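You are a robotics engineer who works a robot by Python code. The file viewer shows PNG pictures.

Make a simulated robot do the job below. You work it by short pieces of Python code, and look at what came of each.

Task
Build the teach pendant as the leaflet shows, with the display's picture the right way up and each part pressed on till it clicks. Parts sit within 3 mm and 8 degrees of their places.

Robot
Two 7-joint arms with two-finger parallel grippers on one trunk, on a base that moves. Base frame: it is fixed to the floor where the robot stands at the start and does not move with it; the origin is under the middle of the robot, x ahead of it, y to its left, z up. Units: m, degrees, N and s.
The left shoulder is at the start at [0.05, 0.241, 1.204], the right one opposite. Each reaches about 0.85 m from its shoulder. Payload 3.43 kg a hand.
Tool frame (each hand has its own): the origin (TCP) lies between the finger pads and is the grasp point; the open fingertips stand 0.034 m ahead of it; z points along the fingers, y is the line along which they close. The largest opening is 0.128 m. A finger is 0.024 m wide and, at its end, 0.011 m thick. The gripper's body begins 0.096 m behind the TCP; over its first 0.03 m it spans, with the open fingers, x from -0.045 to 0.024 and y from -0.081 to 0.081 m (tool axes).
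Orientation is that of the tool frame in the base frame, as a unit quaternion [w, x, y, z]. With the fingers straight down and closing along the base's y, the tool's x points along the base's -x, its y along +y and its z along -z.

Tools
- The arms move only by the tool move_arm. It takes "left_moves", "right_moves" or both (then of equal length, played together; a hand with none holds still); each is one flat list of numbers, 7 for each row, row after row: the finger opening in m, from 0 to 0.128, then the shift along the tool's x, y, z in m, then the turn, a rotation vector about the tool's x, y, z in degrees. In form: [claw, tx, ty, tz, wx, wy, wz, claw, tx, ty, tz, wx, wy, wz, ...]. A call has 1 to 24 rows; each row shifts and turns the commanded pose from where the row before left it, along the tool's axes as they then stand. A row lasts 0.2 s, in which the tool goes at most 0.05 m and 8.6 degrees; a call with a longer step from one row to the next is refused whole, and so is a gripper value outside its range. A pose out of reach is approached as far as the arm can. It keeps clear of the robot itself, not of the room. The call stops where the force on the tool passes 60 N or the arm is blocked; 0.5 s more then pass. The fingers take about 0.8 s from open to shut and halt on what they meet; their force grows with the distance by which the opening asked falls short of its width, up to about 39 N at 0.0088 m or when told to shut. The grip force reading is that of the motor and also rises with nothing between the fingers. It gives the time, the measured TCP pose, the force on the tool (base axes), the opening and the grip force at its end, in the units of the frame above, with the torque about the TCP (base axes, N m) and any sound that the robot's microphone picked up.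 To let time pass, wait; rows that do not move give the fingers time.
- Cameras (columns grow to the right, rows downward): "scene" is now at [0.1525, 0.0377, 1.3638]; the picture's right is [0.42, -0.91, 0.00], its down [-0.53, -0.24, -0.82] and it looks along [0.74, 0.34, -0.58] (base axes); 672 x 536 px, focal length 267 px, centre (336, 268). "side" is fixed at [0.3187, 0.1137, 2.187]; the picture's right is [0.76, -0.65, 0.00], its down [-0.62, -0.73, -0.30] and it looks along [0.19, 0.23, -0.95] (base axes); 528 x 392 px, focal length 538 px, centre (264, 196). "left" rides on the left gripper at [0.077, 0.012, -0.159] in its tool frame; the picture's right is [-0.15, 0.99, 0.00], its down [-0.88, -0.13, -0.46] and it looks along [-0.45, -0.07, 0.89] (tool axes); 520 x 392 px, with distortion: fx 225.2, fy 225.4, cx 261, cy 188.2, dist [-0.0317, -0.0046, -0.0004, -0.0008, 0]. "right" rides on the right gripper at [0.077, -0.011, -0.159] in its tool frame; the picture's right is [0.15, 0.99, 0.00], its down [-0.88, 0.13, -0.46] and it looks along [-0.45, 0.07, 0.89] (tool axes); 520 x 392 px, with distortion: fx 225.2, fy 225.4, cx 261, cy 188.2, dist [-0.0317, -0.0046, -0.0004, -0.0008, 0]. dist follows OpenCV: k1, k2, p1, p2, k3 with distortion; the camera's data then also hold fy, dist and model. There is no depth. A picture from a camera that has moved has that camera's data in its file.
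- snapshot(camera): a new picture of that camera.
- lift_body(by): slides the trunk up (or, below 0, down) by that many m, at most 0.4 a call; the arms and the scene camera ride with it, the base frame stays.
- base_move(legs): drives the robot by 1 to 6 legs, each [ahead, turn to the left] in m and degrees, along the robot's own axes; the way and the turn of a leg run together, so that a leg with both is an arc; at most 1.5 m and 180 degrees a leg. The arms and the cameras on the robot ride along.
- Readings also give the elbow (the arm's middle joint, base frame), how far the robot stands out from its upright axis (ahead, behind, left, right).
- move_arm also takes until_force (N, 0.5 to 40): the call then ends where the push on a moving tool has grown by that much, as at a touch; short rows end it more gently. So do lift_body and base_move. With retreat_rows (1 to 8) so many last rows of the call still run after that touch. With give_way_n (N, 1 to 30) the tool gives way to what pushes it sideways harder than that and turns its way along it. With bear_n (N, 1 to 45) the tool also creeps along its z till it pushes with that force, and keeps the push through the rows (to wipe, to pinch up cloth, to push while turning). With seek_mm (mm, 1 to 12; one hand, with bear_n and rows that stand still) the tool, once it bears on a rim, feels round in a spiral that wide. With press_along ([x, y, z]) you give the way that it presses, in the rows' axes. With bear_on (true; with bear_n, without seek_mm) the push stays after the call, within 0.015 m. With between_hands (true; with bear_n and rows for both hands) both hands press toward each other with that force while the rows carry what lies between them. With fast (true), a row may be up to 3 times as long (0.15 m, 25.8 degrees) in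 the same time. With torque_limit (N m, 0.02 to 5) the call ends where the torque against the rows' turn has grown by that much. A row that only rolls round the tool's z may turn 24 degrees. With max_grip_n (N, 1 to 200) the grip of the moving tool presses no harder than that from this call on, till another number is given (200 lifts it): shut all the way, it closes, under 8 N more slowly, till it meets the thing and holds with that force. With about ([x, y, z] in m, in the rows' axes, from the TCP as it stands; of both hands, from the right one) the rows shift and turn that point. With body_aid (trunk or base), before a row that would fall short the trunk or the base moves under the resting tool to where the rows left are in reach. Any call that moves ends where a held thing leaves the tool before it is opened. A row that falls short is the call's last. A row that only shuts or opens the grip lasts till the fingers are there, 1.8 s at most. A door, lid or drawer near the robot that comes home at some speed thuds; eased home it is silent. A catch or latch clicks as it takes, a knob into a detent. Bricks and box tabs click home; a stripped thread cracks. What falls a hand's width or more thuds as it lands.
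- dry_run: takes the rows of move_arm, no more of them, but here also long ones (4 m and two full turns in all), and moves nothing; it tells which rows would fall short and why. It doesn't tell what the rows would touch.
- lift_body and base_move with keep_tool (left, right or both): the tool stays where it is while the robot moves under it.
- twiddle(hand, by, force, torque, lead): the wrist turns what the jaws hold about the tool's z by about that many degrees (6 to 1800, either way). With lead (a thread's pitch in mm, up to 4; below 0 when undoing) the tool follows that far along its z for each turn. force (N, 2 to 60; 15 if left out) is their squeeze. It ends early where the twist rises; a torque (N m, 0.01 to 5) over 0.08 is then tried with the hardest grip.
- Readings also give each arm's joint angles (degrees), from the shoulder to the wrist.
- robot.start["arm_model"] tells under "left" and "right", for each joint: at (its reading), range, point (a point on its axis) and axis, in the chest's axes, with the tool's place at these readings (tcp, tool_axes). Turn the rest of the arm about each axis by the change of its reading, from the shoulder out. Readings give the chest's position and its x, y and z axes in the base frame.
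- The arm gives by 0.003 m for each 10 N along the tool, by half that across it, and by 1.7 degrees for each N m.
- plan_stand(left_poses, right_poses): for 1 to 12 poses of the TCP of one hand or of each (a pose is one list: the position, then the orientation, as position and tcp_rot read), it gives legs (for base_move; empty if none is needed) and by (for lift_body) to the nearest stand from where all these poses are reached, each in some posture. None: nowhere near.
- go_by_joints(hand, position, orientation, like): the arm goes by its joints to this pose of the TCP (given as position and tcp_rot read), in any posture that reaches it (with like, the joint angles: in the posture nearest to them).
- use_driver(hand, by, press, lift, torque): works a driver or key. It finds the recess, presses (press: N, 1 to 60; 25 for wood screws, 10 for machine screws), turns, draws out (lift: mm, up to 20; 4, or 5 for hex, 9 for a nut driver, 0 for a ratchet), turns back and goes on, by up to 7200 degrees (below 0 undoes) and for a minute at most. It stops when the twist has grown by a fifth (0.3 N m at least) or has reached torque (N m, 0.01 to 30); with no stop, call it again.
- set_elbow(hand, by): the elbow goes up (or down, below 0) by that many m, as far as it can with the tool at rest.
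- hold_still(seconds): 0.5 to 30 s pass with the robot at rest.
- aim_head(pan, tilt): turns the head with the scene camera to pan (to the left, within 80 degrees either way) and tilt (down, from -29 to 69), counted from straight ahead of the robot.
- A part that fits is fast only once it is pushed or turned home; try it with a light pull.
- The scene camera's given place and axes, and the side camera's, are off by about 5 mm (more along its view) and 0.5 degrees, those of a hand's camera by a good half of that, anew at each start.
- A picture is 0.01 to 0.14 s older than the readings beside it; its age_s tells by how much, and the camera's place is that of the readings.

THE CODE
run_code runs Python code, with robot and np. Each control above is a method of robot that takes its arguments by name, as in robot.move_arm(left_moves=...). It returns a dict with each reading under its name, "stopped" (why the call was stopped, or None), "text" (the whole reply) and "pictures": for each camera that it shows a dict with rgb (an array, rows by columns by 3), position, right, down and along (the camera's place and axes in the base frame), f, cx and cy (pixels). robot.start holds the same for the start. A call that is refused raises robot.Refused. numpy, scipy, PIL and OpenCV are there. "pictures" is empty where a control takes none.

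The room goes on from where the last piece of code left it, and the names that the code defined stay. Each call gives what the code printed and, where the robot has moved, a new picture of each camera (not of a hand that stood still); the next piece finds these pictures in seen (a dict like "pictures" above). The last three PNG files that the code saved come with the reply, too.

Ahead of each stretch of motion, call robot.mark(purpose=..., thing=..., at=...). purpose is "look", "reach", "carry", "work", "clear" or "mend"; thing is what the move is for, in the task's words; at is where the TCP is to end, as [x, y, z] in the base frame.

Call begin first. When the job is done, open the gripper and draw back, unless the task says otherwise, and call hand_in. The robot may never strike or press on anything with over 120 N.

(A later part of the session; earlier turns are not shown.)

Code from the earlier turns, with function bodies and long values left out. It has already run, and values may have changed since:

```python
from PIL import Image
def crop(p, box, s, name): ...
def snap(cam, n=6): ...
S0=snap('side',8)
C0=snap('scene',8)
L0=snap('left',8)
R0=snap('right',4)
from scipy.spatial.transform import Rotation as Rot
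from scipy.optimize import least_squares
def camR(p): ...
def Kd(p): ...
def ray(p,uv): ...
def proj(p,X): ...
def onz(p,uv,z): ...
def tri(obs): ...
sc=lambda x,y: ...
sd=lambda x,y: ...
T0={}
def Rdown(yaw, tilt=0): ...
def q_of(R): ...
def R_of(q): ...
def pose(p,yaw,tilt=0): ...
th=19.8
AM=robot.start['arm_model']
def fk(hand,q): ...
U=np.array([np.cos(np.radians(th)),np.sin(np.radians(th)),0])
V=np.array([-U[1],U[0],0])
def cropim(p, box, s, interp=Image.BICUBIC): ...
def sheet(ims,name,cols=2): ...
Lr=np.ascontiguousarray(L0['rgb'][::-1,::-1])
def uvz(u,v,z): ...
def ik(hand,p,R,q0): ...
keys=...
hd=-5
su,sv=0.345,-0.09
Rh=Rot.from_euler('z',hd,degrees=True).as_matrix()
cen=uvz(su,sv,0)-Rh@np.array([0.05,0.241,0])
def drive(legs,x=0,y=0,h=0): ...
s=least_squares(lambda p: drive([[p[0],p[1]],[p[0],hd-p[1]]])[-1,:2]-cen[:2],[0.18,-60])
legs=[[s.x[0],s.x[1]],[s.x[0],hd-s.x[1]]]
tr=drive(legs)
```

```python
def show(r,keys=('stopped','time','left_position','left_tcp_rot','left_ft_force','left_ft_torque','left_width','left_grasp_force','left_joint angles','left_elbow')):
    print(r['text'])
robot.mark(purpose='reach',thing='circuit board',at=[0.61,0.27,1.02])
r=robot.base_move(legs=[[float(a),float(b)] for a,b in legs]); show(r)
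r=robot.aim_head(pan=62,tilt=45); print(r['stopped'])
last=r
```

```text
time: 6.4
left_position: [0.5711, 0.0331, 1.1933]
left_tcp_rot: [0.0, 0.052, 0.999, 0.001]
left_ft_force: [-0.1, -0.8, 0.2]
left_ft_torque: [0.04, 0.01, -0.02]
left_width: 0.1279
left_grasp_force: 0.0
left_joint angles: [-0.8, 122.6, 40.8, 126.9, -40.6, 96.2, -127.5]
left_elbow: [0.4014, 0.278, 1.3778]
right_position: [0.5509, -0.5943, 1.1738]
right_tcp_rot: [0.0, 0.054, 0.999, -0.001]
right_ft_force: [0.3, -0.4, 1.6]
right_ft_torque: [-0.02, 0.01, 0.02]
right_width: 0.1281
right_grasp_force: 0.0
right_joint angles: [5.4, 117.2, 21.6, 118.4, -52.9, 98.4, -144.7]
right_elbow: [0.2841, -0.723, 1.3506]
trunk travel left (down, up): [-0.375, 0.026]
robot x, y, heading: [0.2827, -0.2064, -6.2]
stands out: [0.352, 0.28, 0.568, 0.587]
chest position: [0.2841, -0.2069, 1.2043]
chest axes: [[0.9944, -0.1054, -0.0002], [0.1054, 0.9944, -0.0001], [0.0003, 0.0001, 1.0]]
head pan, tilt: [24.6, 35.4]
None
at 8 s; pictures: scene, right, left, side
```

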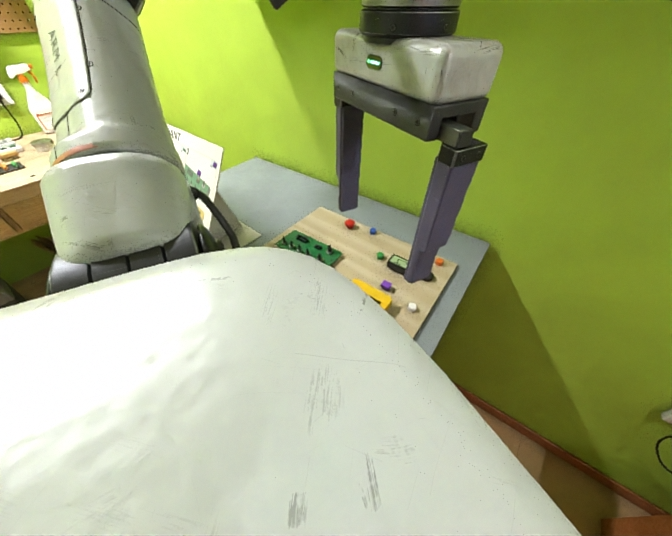

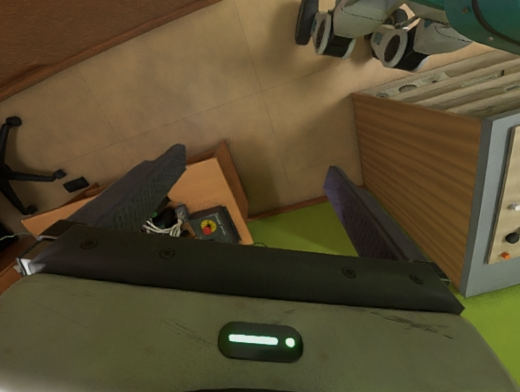

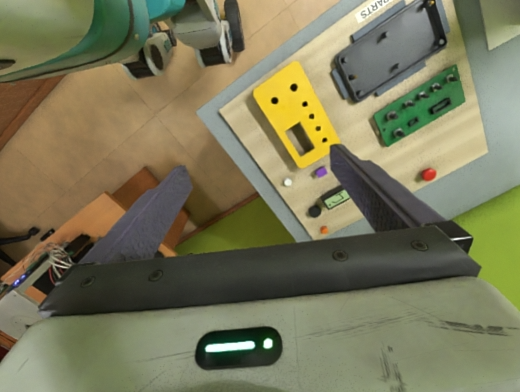

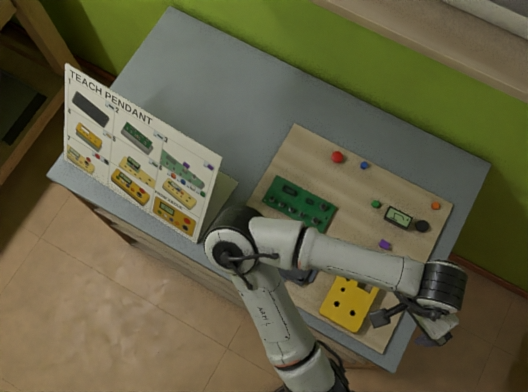

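```python
from scipy.spatial.transform import Slerp
from scipy.interpolate import CubicSpline, PchipInterpolator
OBS={}
def state(r): return np.array(r['left_position']), R_of(r['left_tcp_rot'])
def camtool(p,r):
    P,R=state(r); return R.T@(p['position']-P), R.T@camR(p)
def look(name,n=2):
    ims=[]
    for i in range(n):
        r=robot.snapshot(camera='left'); p=r['pictures']['left']; ims.append(p['rgb'].astype(np.float32))
    q=dict(p); q['rgb']=np.clip(np.mean(ims,0)+0.5,0,255).astype(np.uint8)
    q['r']={k:v for k,v in (r if 'left_position' in r else last).items() if k!='pictures'}
    q['cmd']=(CMD[0].copy(),CMD[1].copy())
    OBS[name]=q; return q
def rows_to(poses,claws,P,R):
    out=[]
    for (p,Rn),c in zip(poses,claws):
        d=R.T@(p-P); w=Rot.from_matrix(R.T@Rn).as_rotvec(degrees=True)
        out+= [float(c)]+[float(a) for a in d]+[float(a) for a in w]; P,R=p,Rn
    return out
def path(wps,claw,vmax=0.04,wmax=8.0,nmin=2):
    # wps: list of (p,R); smooth curve from the commanded pose through them, eased at both ends
    Ps=np.array([CMD[0]]+[w[0] for w in wps]); Rs=Rot.from_matrix([CMD[1]]+[w[1] for w in wps])
    seg=[max(np.linalg.norm(Ps[i+1]-Ps[i])/vmax,np.degrees((Rs[i].inv()*Rs[i+1]).magnitude())/wmax,1e-3) for i in range(len(wps))]
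    s=np.r_[0,np.cumsum(seg)]; f=PchipInterpolator(s,Ps,axis=0); g=Slerp(s,Rs)
    for n in range(max(nmin,int(np.ceil(s[-1]))),200):
        w=np.minimum(1,np.minimum(np.arange(1,n+1),np.arange(n,0,-1))/2.5); t=np.minimum(np.cumsum(w)/w.sum()*s[-1],s[-1])
        pp=f(np.r_[0,t]); rr=g(np.r_[0,t])
        if np.linalg.norm(np.diff(pp,axis=0),axis=1).max()<=min(0.0495,vmax*1.15) and np.degrees((rr[:-1].inv()*rr[1:]).magnitude()).max()<=min(8.5,wmax*1.1): break
    poses=[(pp[i],rr[i].as_matrix()) for i in range(1,n+1)]
    return poses,[claw]*n
def brief(r):
    P,R=state(r); yaw=np.degrees(np.arctan2(-R[1,0],-R[0,0]))
    extra=[l for l in r['text'].split('\n') if not l.split(':')[0] in ('time','left_position','left_tcp_rot','left_ft_force','left_ft_torque','left_width','left_grasp_force','left_joint angles','left_elbow','right_position','right_tcp_rot','right_ft_force','right_ft_torque','right_width','right_grasp_force','right_joint angles','right_elbow','trunk travel left (down, up)','robot x, y, heading','stands out','chest position','chest axes','head pan, tilt')]
    print('t',r['time'],'stopped',r['stopped'],'uvz',np.array([P@U,P@V,P[2]]),'cmd',np.array([CMD[0]@U,CMD[0]@V,CMD[0][2]]),'yaw-th %.2f'%(yaw-th),'zaxis',R[:,2],'\n  F',r['left_ft_force'],'T',r['left_ft_torque'],'w',r['left_width'],'g',r['left_grasp_force'],'q',r['left_joint angles'],'chest z',r['chest position'][2],extra)
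def go(wps,claw,vmax=0.04,wmax=8.0,dry=False,nmin=2,**kw):
    global last,CMD
    poses,claws=path(wps,claw,vmax,wmax,nmin)
    if dry:
        rows=rows_to(poses,claws,*CMD); print(len(poses),robot.dry_run(left_moves=rows[:24*7])['text']); return
    for i in range(0,len(poses),24):
        rows=rows_to(poses[i:i+24],claws[i:i+24],*CMD)
        last=robot.move_arm(left_moves=rows,**kw)
        CMD=[poses[i:i+24][-1][0].copy(),poses[i:i+24][-1][1].copy()]
        if last['stopped']: 
            CMD=list(state(last)); break
    brief(last); return last
CMD=list(state(last))
print(camtool(L0,robot.start)); print(camtool(seen['left'],last))
L1=look('L1'); print(L1['r'].keys()); print(camtool(L1,last))
go([(uvz(0.59,0.09,1.02),Rdown(th+90))],0.10,dry=True)
```

```text
(array([ 0.0755,  0.0114, -0.1573]), array([[-0.1486, -0.8795, -0.452 ],
       [ 0.9889, -0.1314, -0.0694],
       [ 0.0016, -0.4573,  0.8893]]))
(array([ 0.0759,  0.0102, -0.1587]), array([[-0.1461, -0.8802, -0.4515],
       [ 0.9893, -0.1294, -0.0678],
       [ 0.0012, -0.4566,  0.8897]]))
dict_keys(['stopped', 'text', 'time', 'left_position', 'left_tcp_rot', 'left_ft_force', 'left_ft_torque', 'left_width', 'left_grasp_force', 'left_joint angles', 'left_elbow', 'right_position', 'right_tcp_rot', 'right_ft_force', 'right_ft_torque', 'right_width', 'right_grasp_force', 'right_joint angles', 'right_elbow', 'trunk travel left (down, up)', 'robot x, y, heading', 'stands out', 'chest position', 'chest axes', 'head pan, tilt'])
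(array([ 0.0759,  0.0102, -0.1587]), array([[-0.1461, -0.8802, -0.4515],
       [ 0.9893, -0.1294, -0.0678],
       [ 0.0012, -0.4566,  0.8897]]))
16 every row is in reach
at 8 s; pictures: scene, side
```

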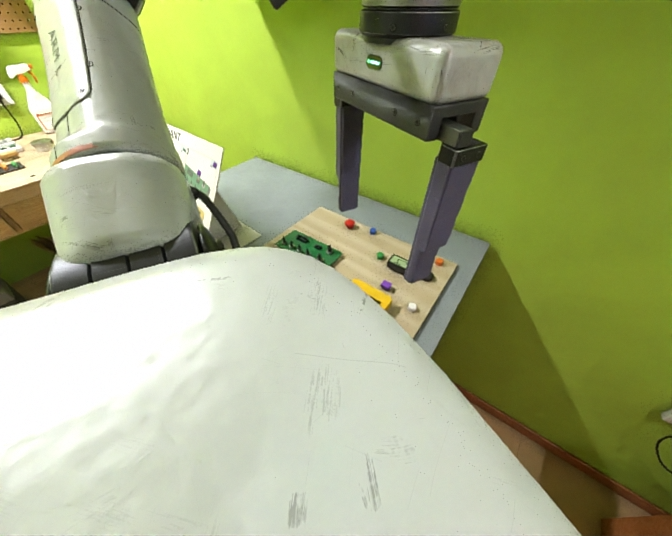

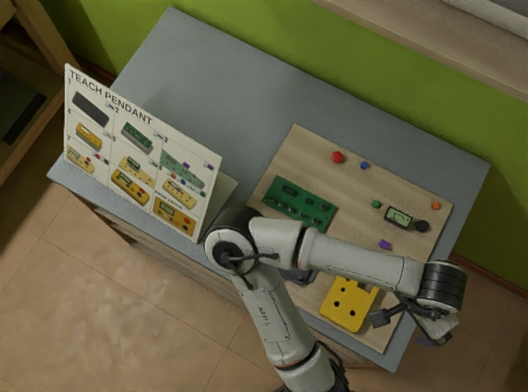

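```python
robot.mark(purpose='reach',thing='circuit board',at=[float(a) for a in uvz(0.723,0.112,0.91)])
go([(uvz(0.59,0.10,1.0),Rdown(th+90))],0.128)
L2=look('L2',3); print(camtool(L2,last))
crop(L2,(130,40,400,260),4.5,'a.png')
```

```text
t 12.1 stopped None uvz [0.5885 0.0988 0.9992] cmd [0.59 0.1  1.  ] yaw-th 89.83 zaxis [ 0.0065 -0.0046 -1.    ] 
  F [0.1, -1.0, -0.3] T [0.0, -0.02, 0.03] w 0.1279 g 0.0 q [54.9, 132.2, -68.0, 126.2, -74.0, 72.2, -68.1] chest z 1.2011 ["left joints allow a turn about the tool's z of: [100.0, -260.0]"]
(array([ 0.078 ,  0.0098, -0.1579]), array([[-0.1418, -0.8805, -0.4524],
       [ 0.9899, -0.1265, -0.0641],
       [-0.0008, -0.4569,  0.8895]]))
at 12 s; pictures: scene, left, side, a.png
```

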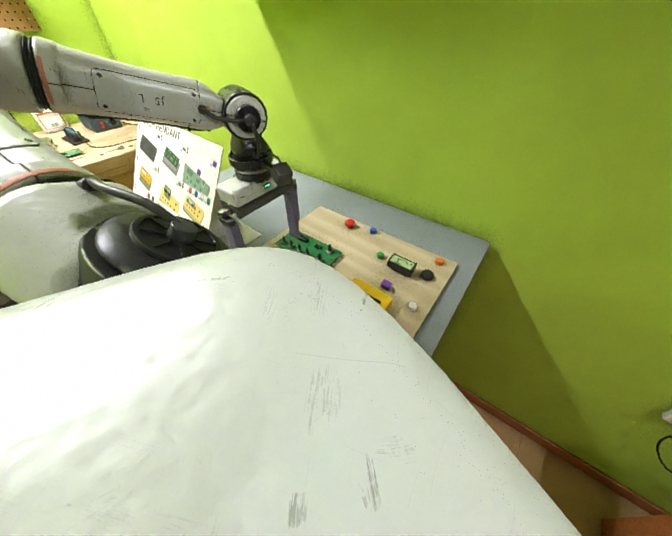

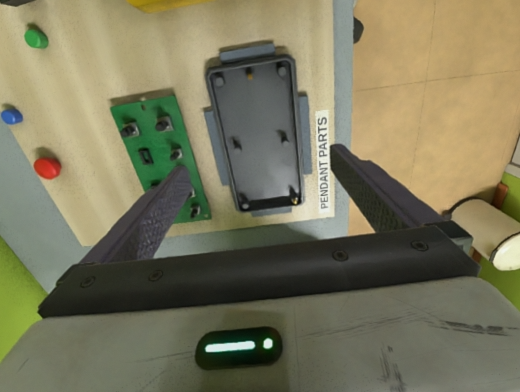

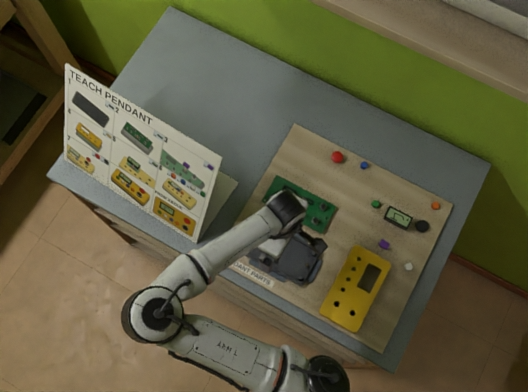

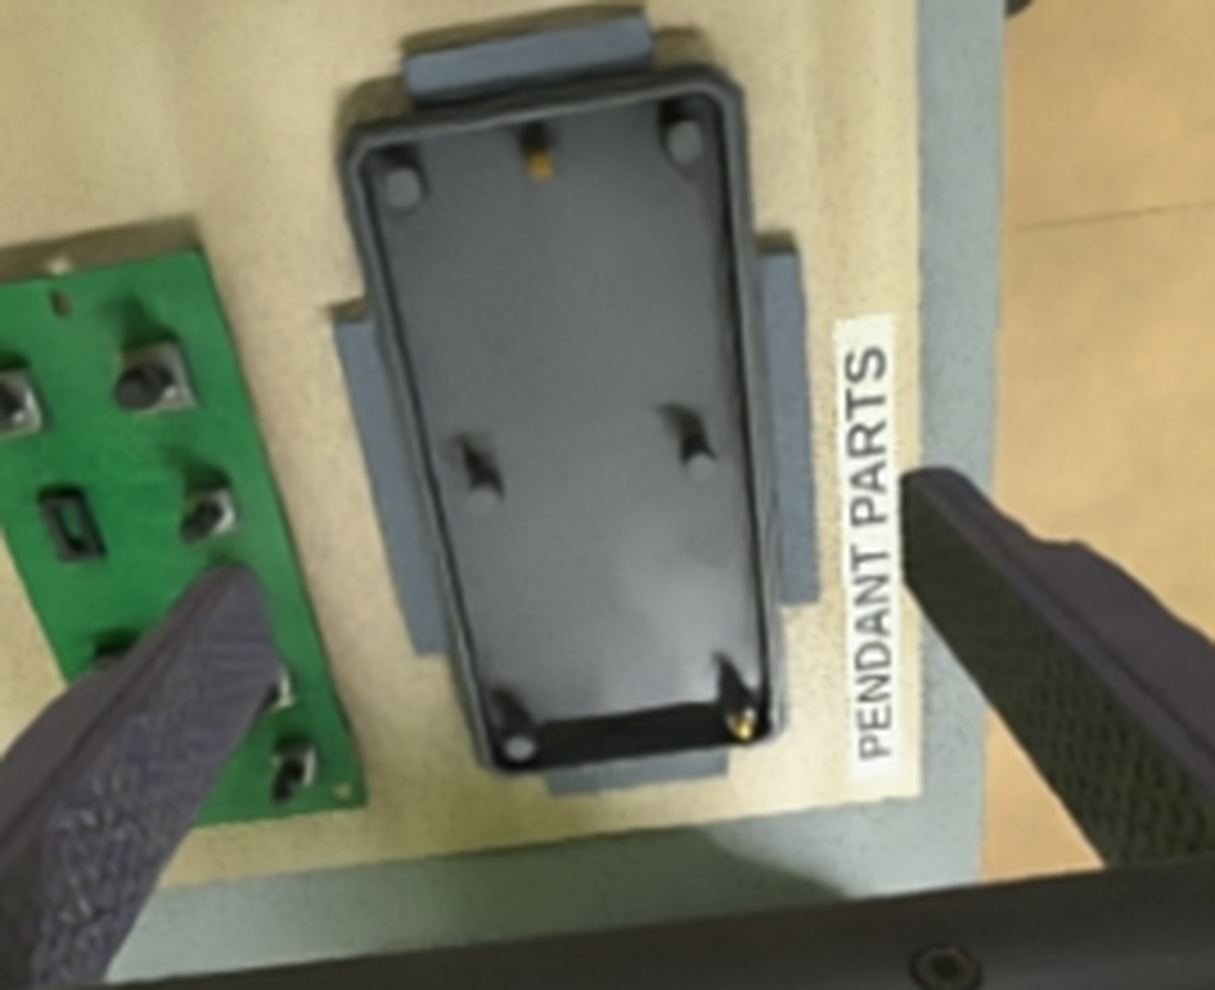

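```python
go([(uvz(0.723,0.112,0.965),Rdown(th+90))],0.11)
L3=look('L3',3); print(camtool(L3,last))
crop(L3,(160,40,500,260),3.8,'a.png')
```

```text
t 13.5 stopped None uvz [0.7255 0.1101 0.9655] cmd [0.723 0.112 0.965] yaw-th 89.99 zaxis [-0.0023 -0.0033 -1.    ] 
  F [0.1, 0.3, 0.9] T [0.02, -0.03, -0.01] w 0.1101 g 0.0 q [45.9, 105.8, -57.2, 98.0, -80.4, 78.7, -69.5] chest z 1.2011 ["left joints allow a turn about the tool's z of: [100.0, -240.0]"]
(array([ 0.0785,  0.0114, -0.158 ]), array([[-0.1448, -0.8792, -0.4539],
       [ 0.9895, -0.1293, -0.0652],
       [-0.0014, -0.4586,  0.8886]]))
at 13 s; pictures: scene, left, side, a.png
```

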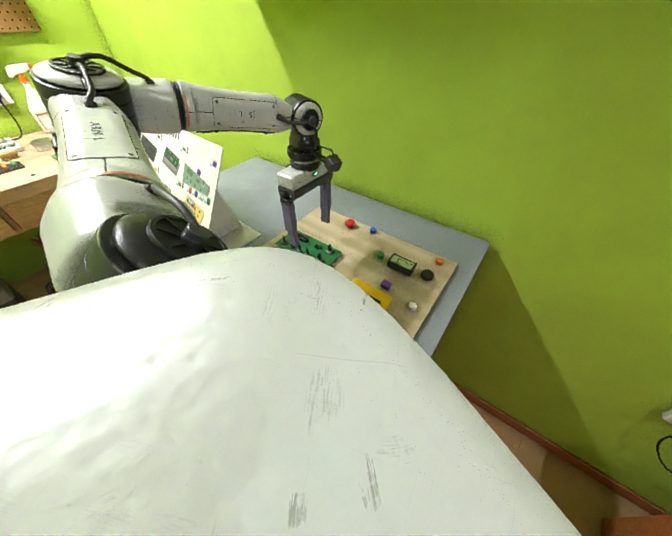

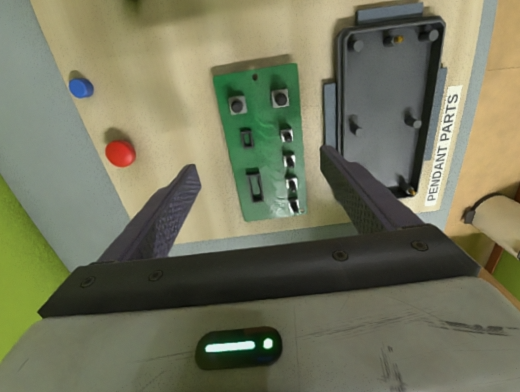

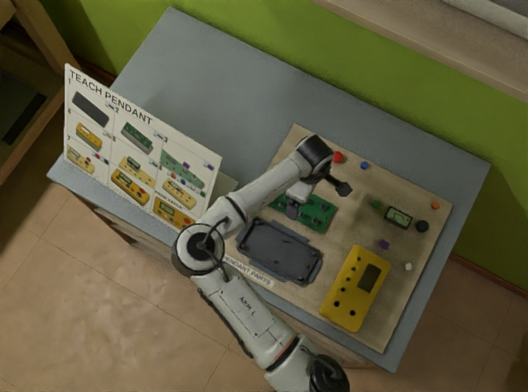

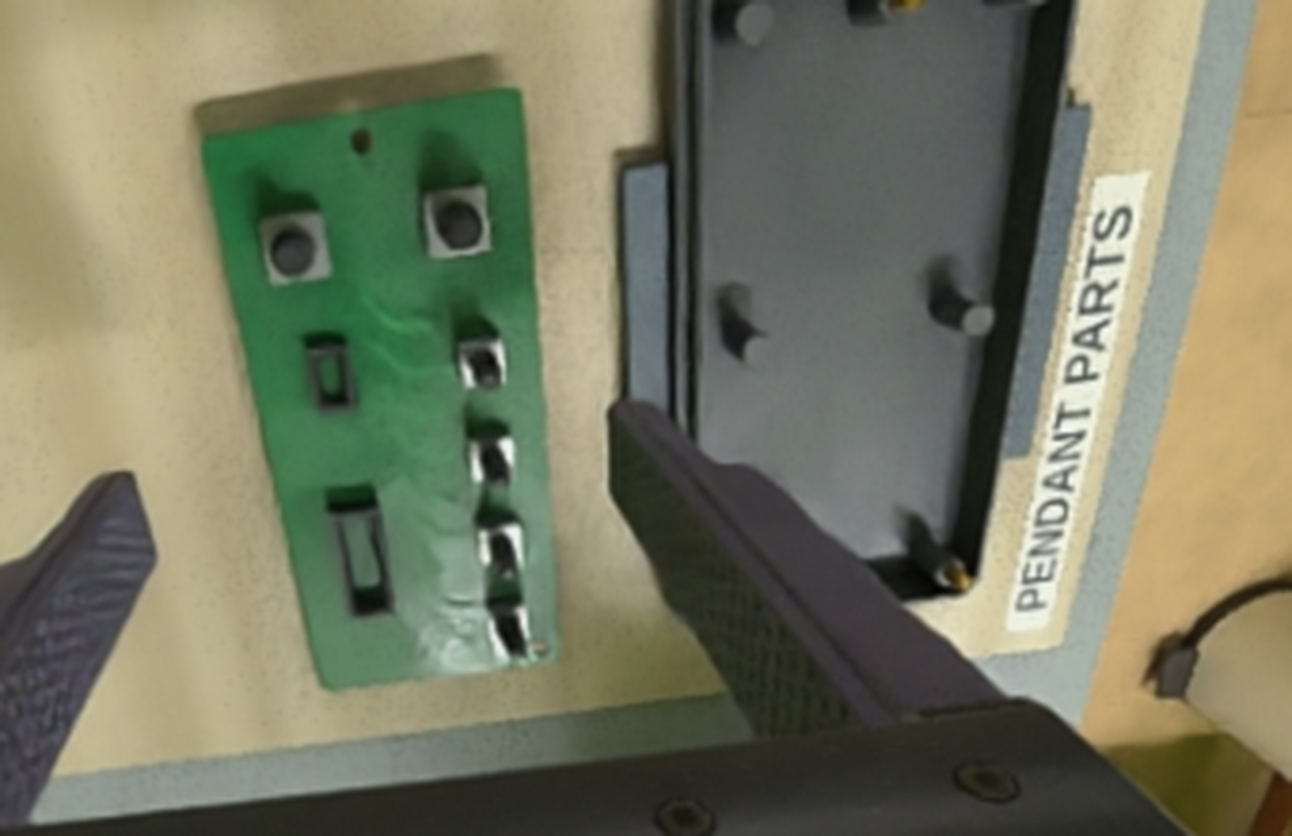

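```python
from PIL import ImageDraw
def zoom(p,box,s,marks=None,lines=None,gain=1.0,step=10,gamma=1.0):
    a=p['rgb'] if isinstance(p,dict) else p
    a=(np.clip((a/255.*gain),0,1)**gamma*255).astype(np.uint8)
    im=Image.fromarray(a).crop(box); im=im.resize((int(im.width*s),int(im.height*s)),Image.BICUBIC)
    d=ImageDraw.Draw(im)
    tx=lambda u,v:((u+0.5-box[0])*s,(v+0.5-box[1])*s)
    for u in range(-(-box[0]//step)*step,box[2],step):
        x=tx(u,0)[0]; d.line([(x,0),(x,8)],fill=(255,255,0)); d.text((x+2,8),str(u),fill=(255,0,255))
    for v in range(-(-box[1]//step)*step,box[3],step):
        y=tx(0,v)[1]; d.line([(0,y),(8,y)],fill=(255,255,0)); d.text((10,y-5),str(v),fill=(255,0,255))
    if marks is not None:
        for u,v in np.array(marks).reshape(-1,2):
            x,y=tx(u,v); d.line([(x-4,y),(x+4,y)],fill=(255,0,0)); d.line([(x,y-4),(x,y+4)],fill=(255,0,0))
    for l in (lines or []):
        d.line([tx(*a) for a in l],fill=(255,0,0))
    return im
CT0=np.array([0.077,0.012,-0.159]); 
CR0=Rot.from_matrix([camtool(p,p['r'])[1] for p in (L1,L2,L3)]+[camtool(L0,robot.start)[1]]).mean().as_matrix(); print(CR0)
camT=dict(L3); camT.update(position=CT0,right=CR0[:,0],down=CR0[:,1],along=CR0[:,2])
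def tipsT(w): return np.array([[sx*0.012,sy*(w/2+t),0.034] for sy in(-1,1) for sx,t in ((1,0.011),(1,0),(-1,0))])
sheet([zoom(L2,(150,150,210,215),9,proj(camT,tipsT(0.128)),gamma=0.6),zoom(L2,(315,130,375,195),9,proj(camT,tipsT(0.128)),gamma=0.6),zoom(L3,(160,150,220,215),9,proj(camT,tipsT(0.11)),gamma=0.6),zoom(L3,(305,130,365,195),9,proj(camT,tipsT(0.11)),gamma=0.6)],'a.png')
zoom(L3,(200,50,330,230),7).save('b.png')
zoom(L3,(315,0,475,215),6,gamma=0.7).save('c.png')
```

```text
[[-0.1453 -0.8799 -0.4525]
 [ 0.9894 -0.1292 -0.0666]
 [ 0.0002 -0.4573  0.8893]]
at 13 s; pictures: a.png, b.png, c.png
```

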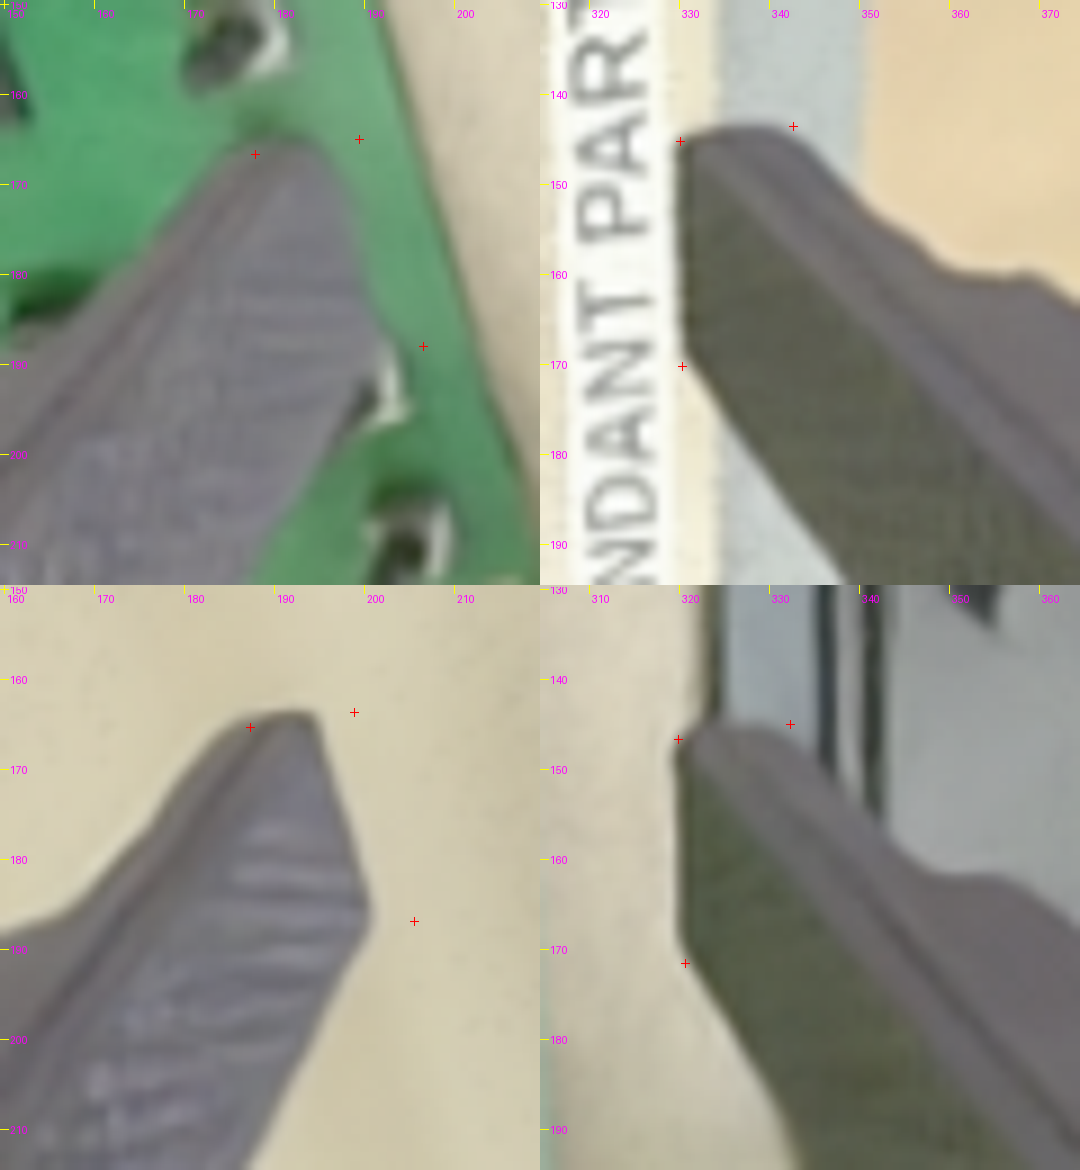

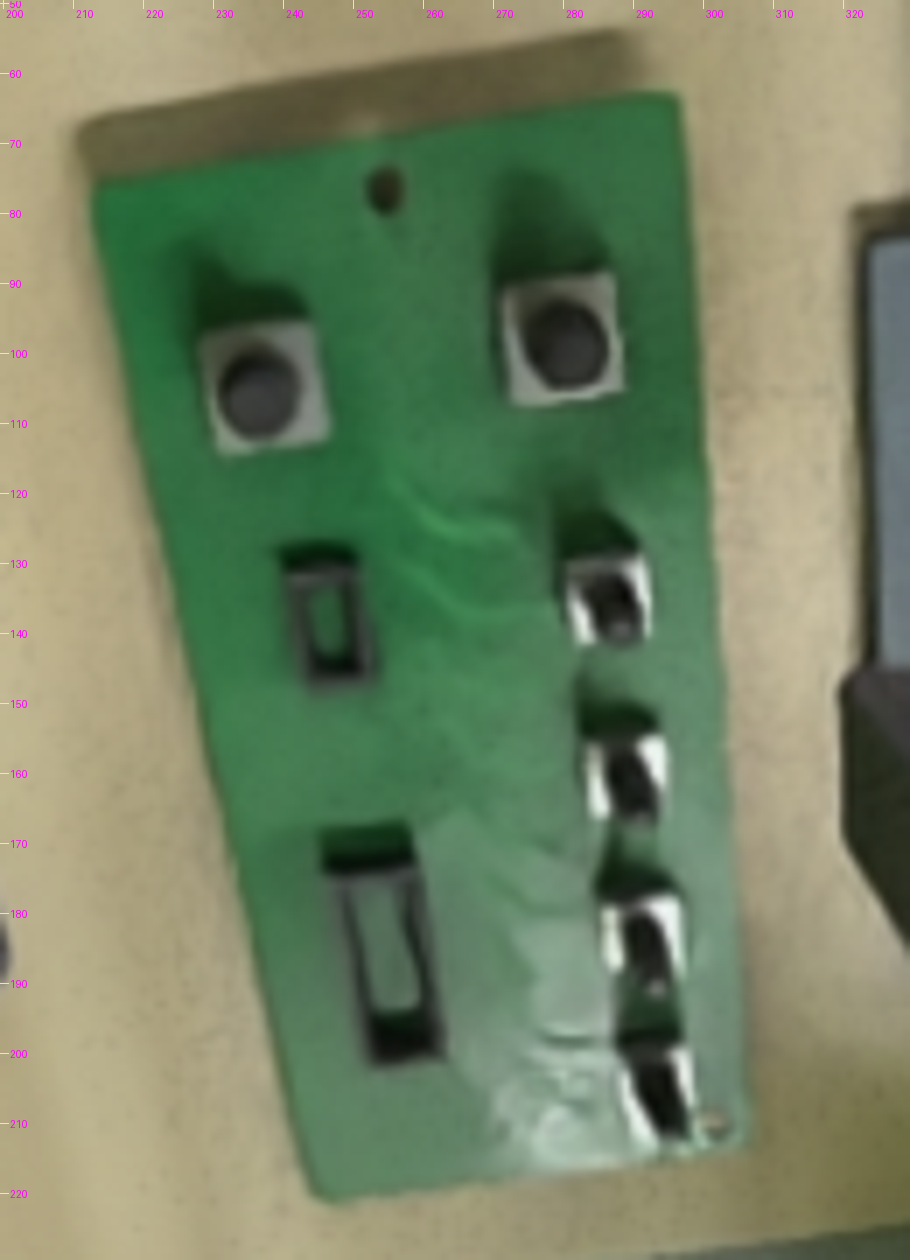

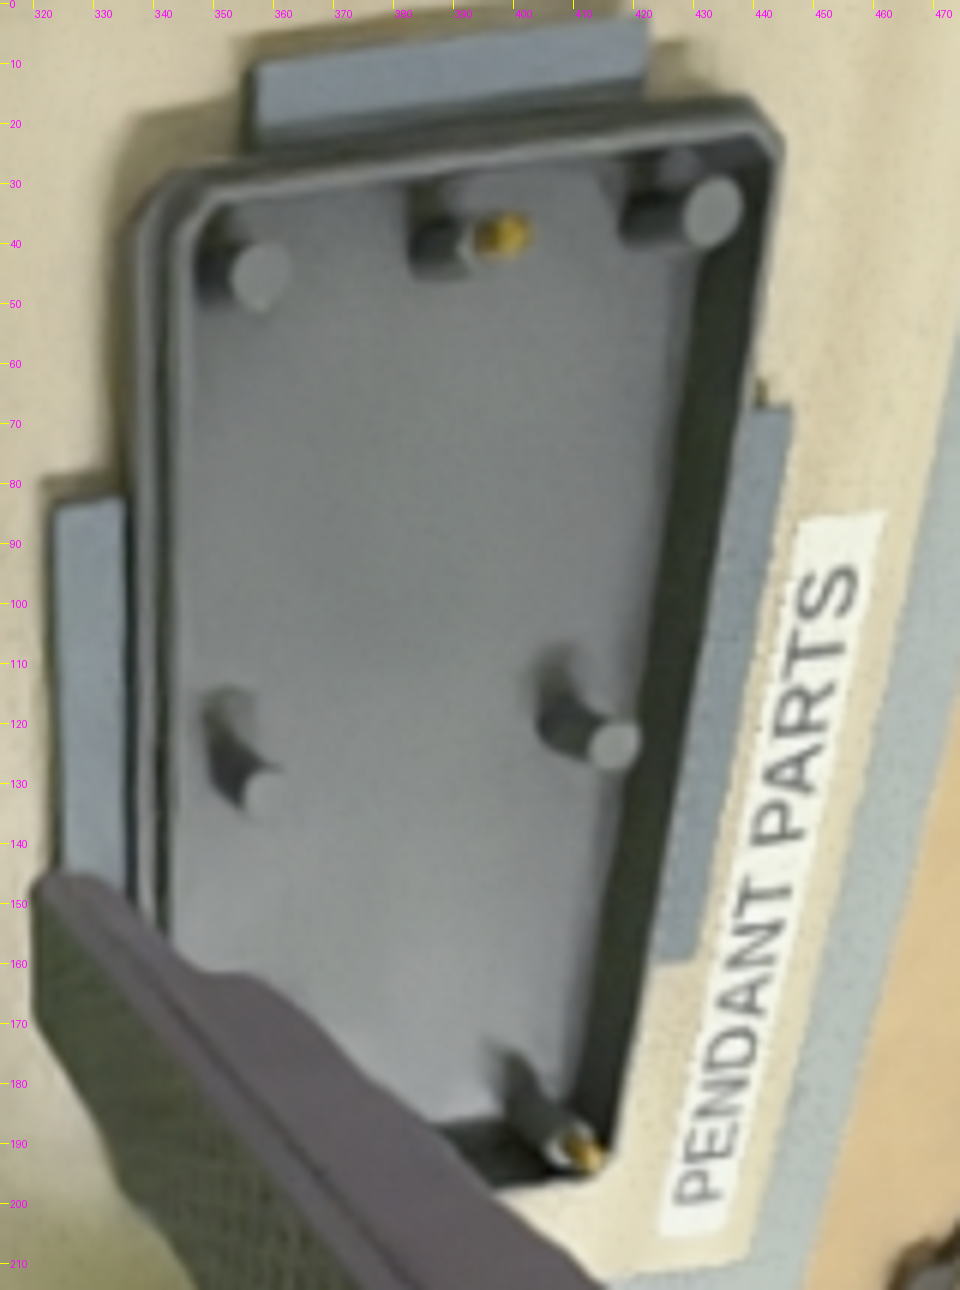

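```python
zoom(L2,(195,35,345,230),6.5,gamma=0.7).save('a.png')
zoom(L2,(100,80,220,230),7,gamma=0.8).save('b.png')
zoom(L1,(320,0,500,190),6.5,gamma=0.7).save('c.png')
```

```text
at 13 s; pictures: a.png, b.png, c.png
```

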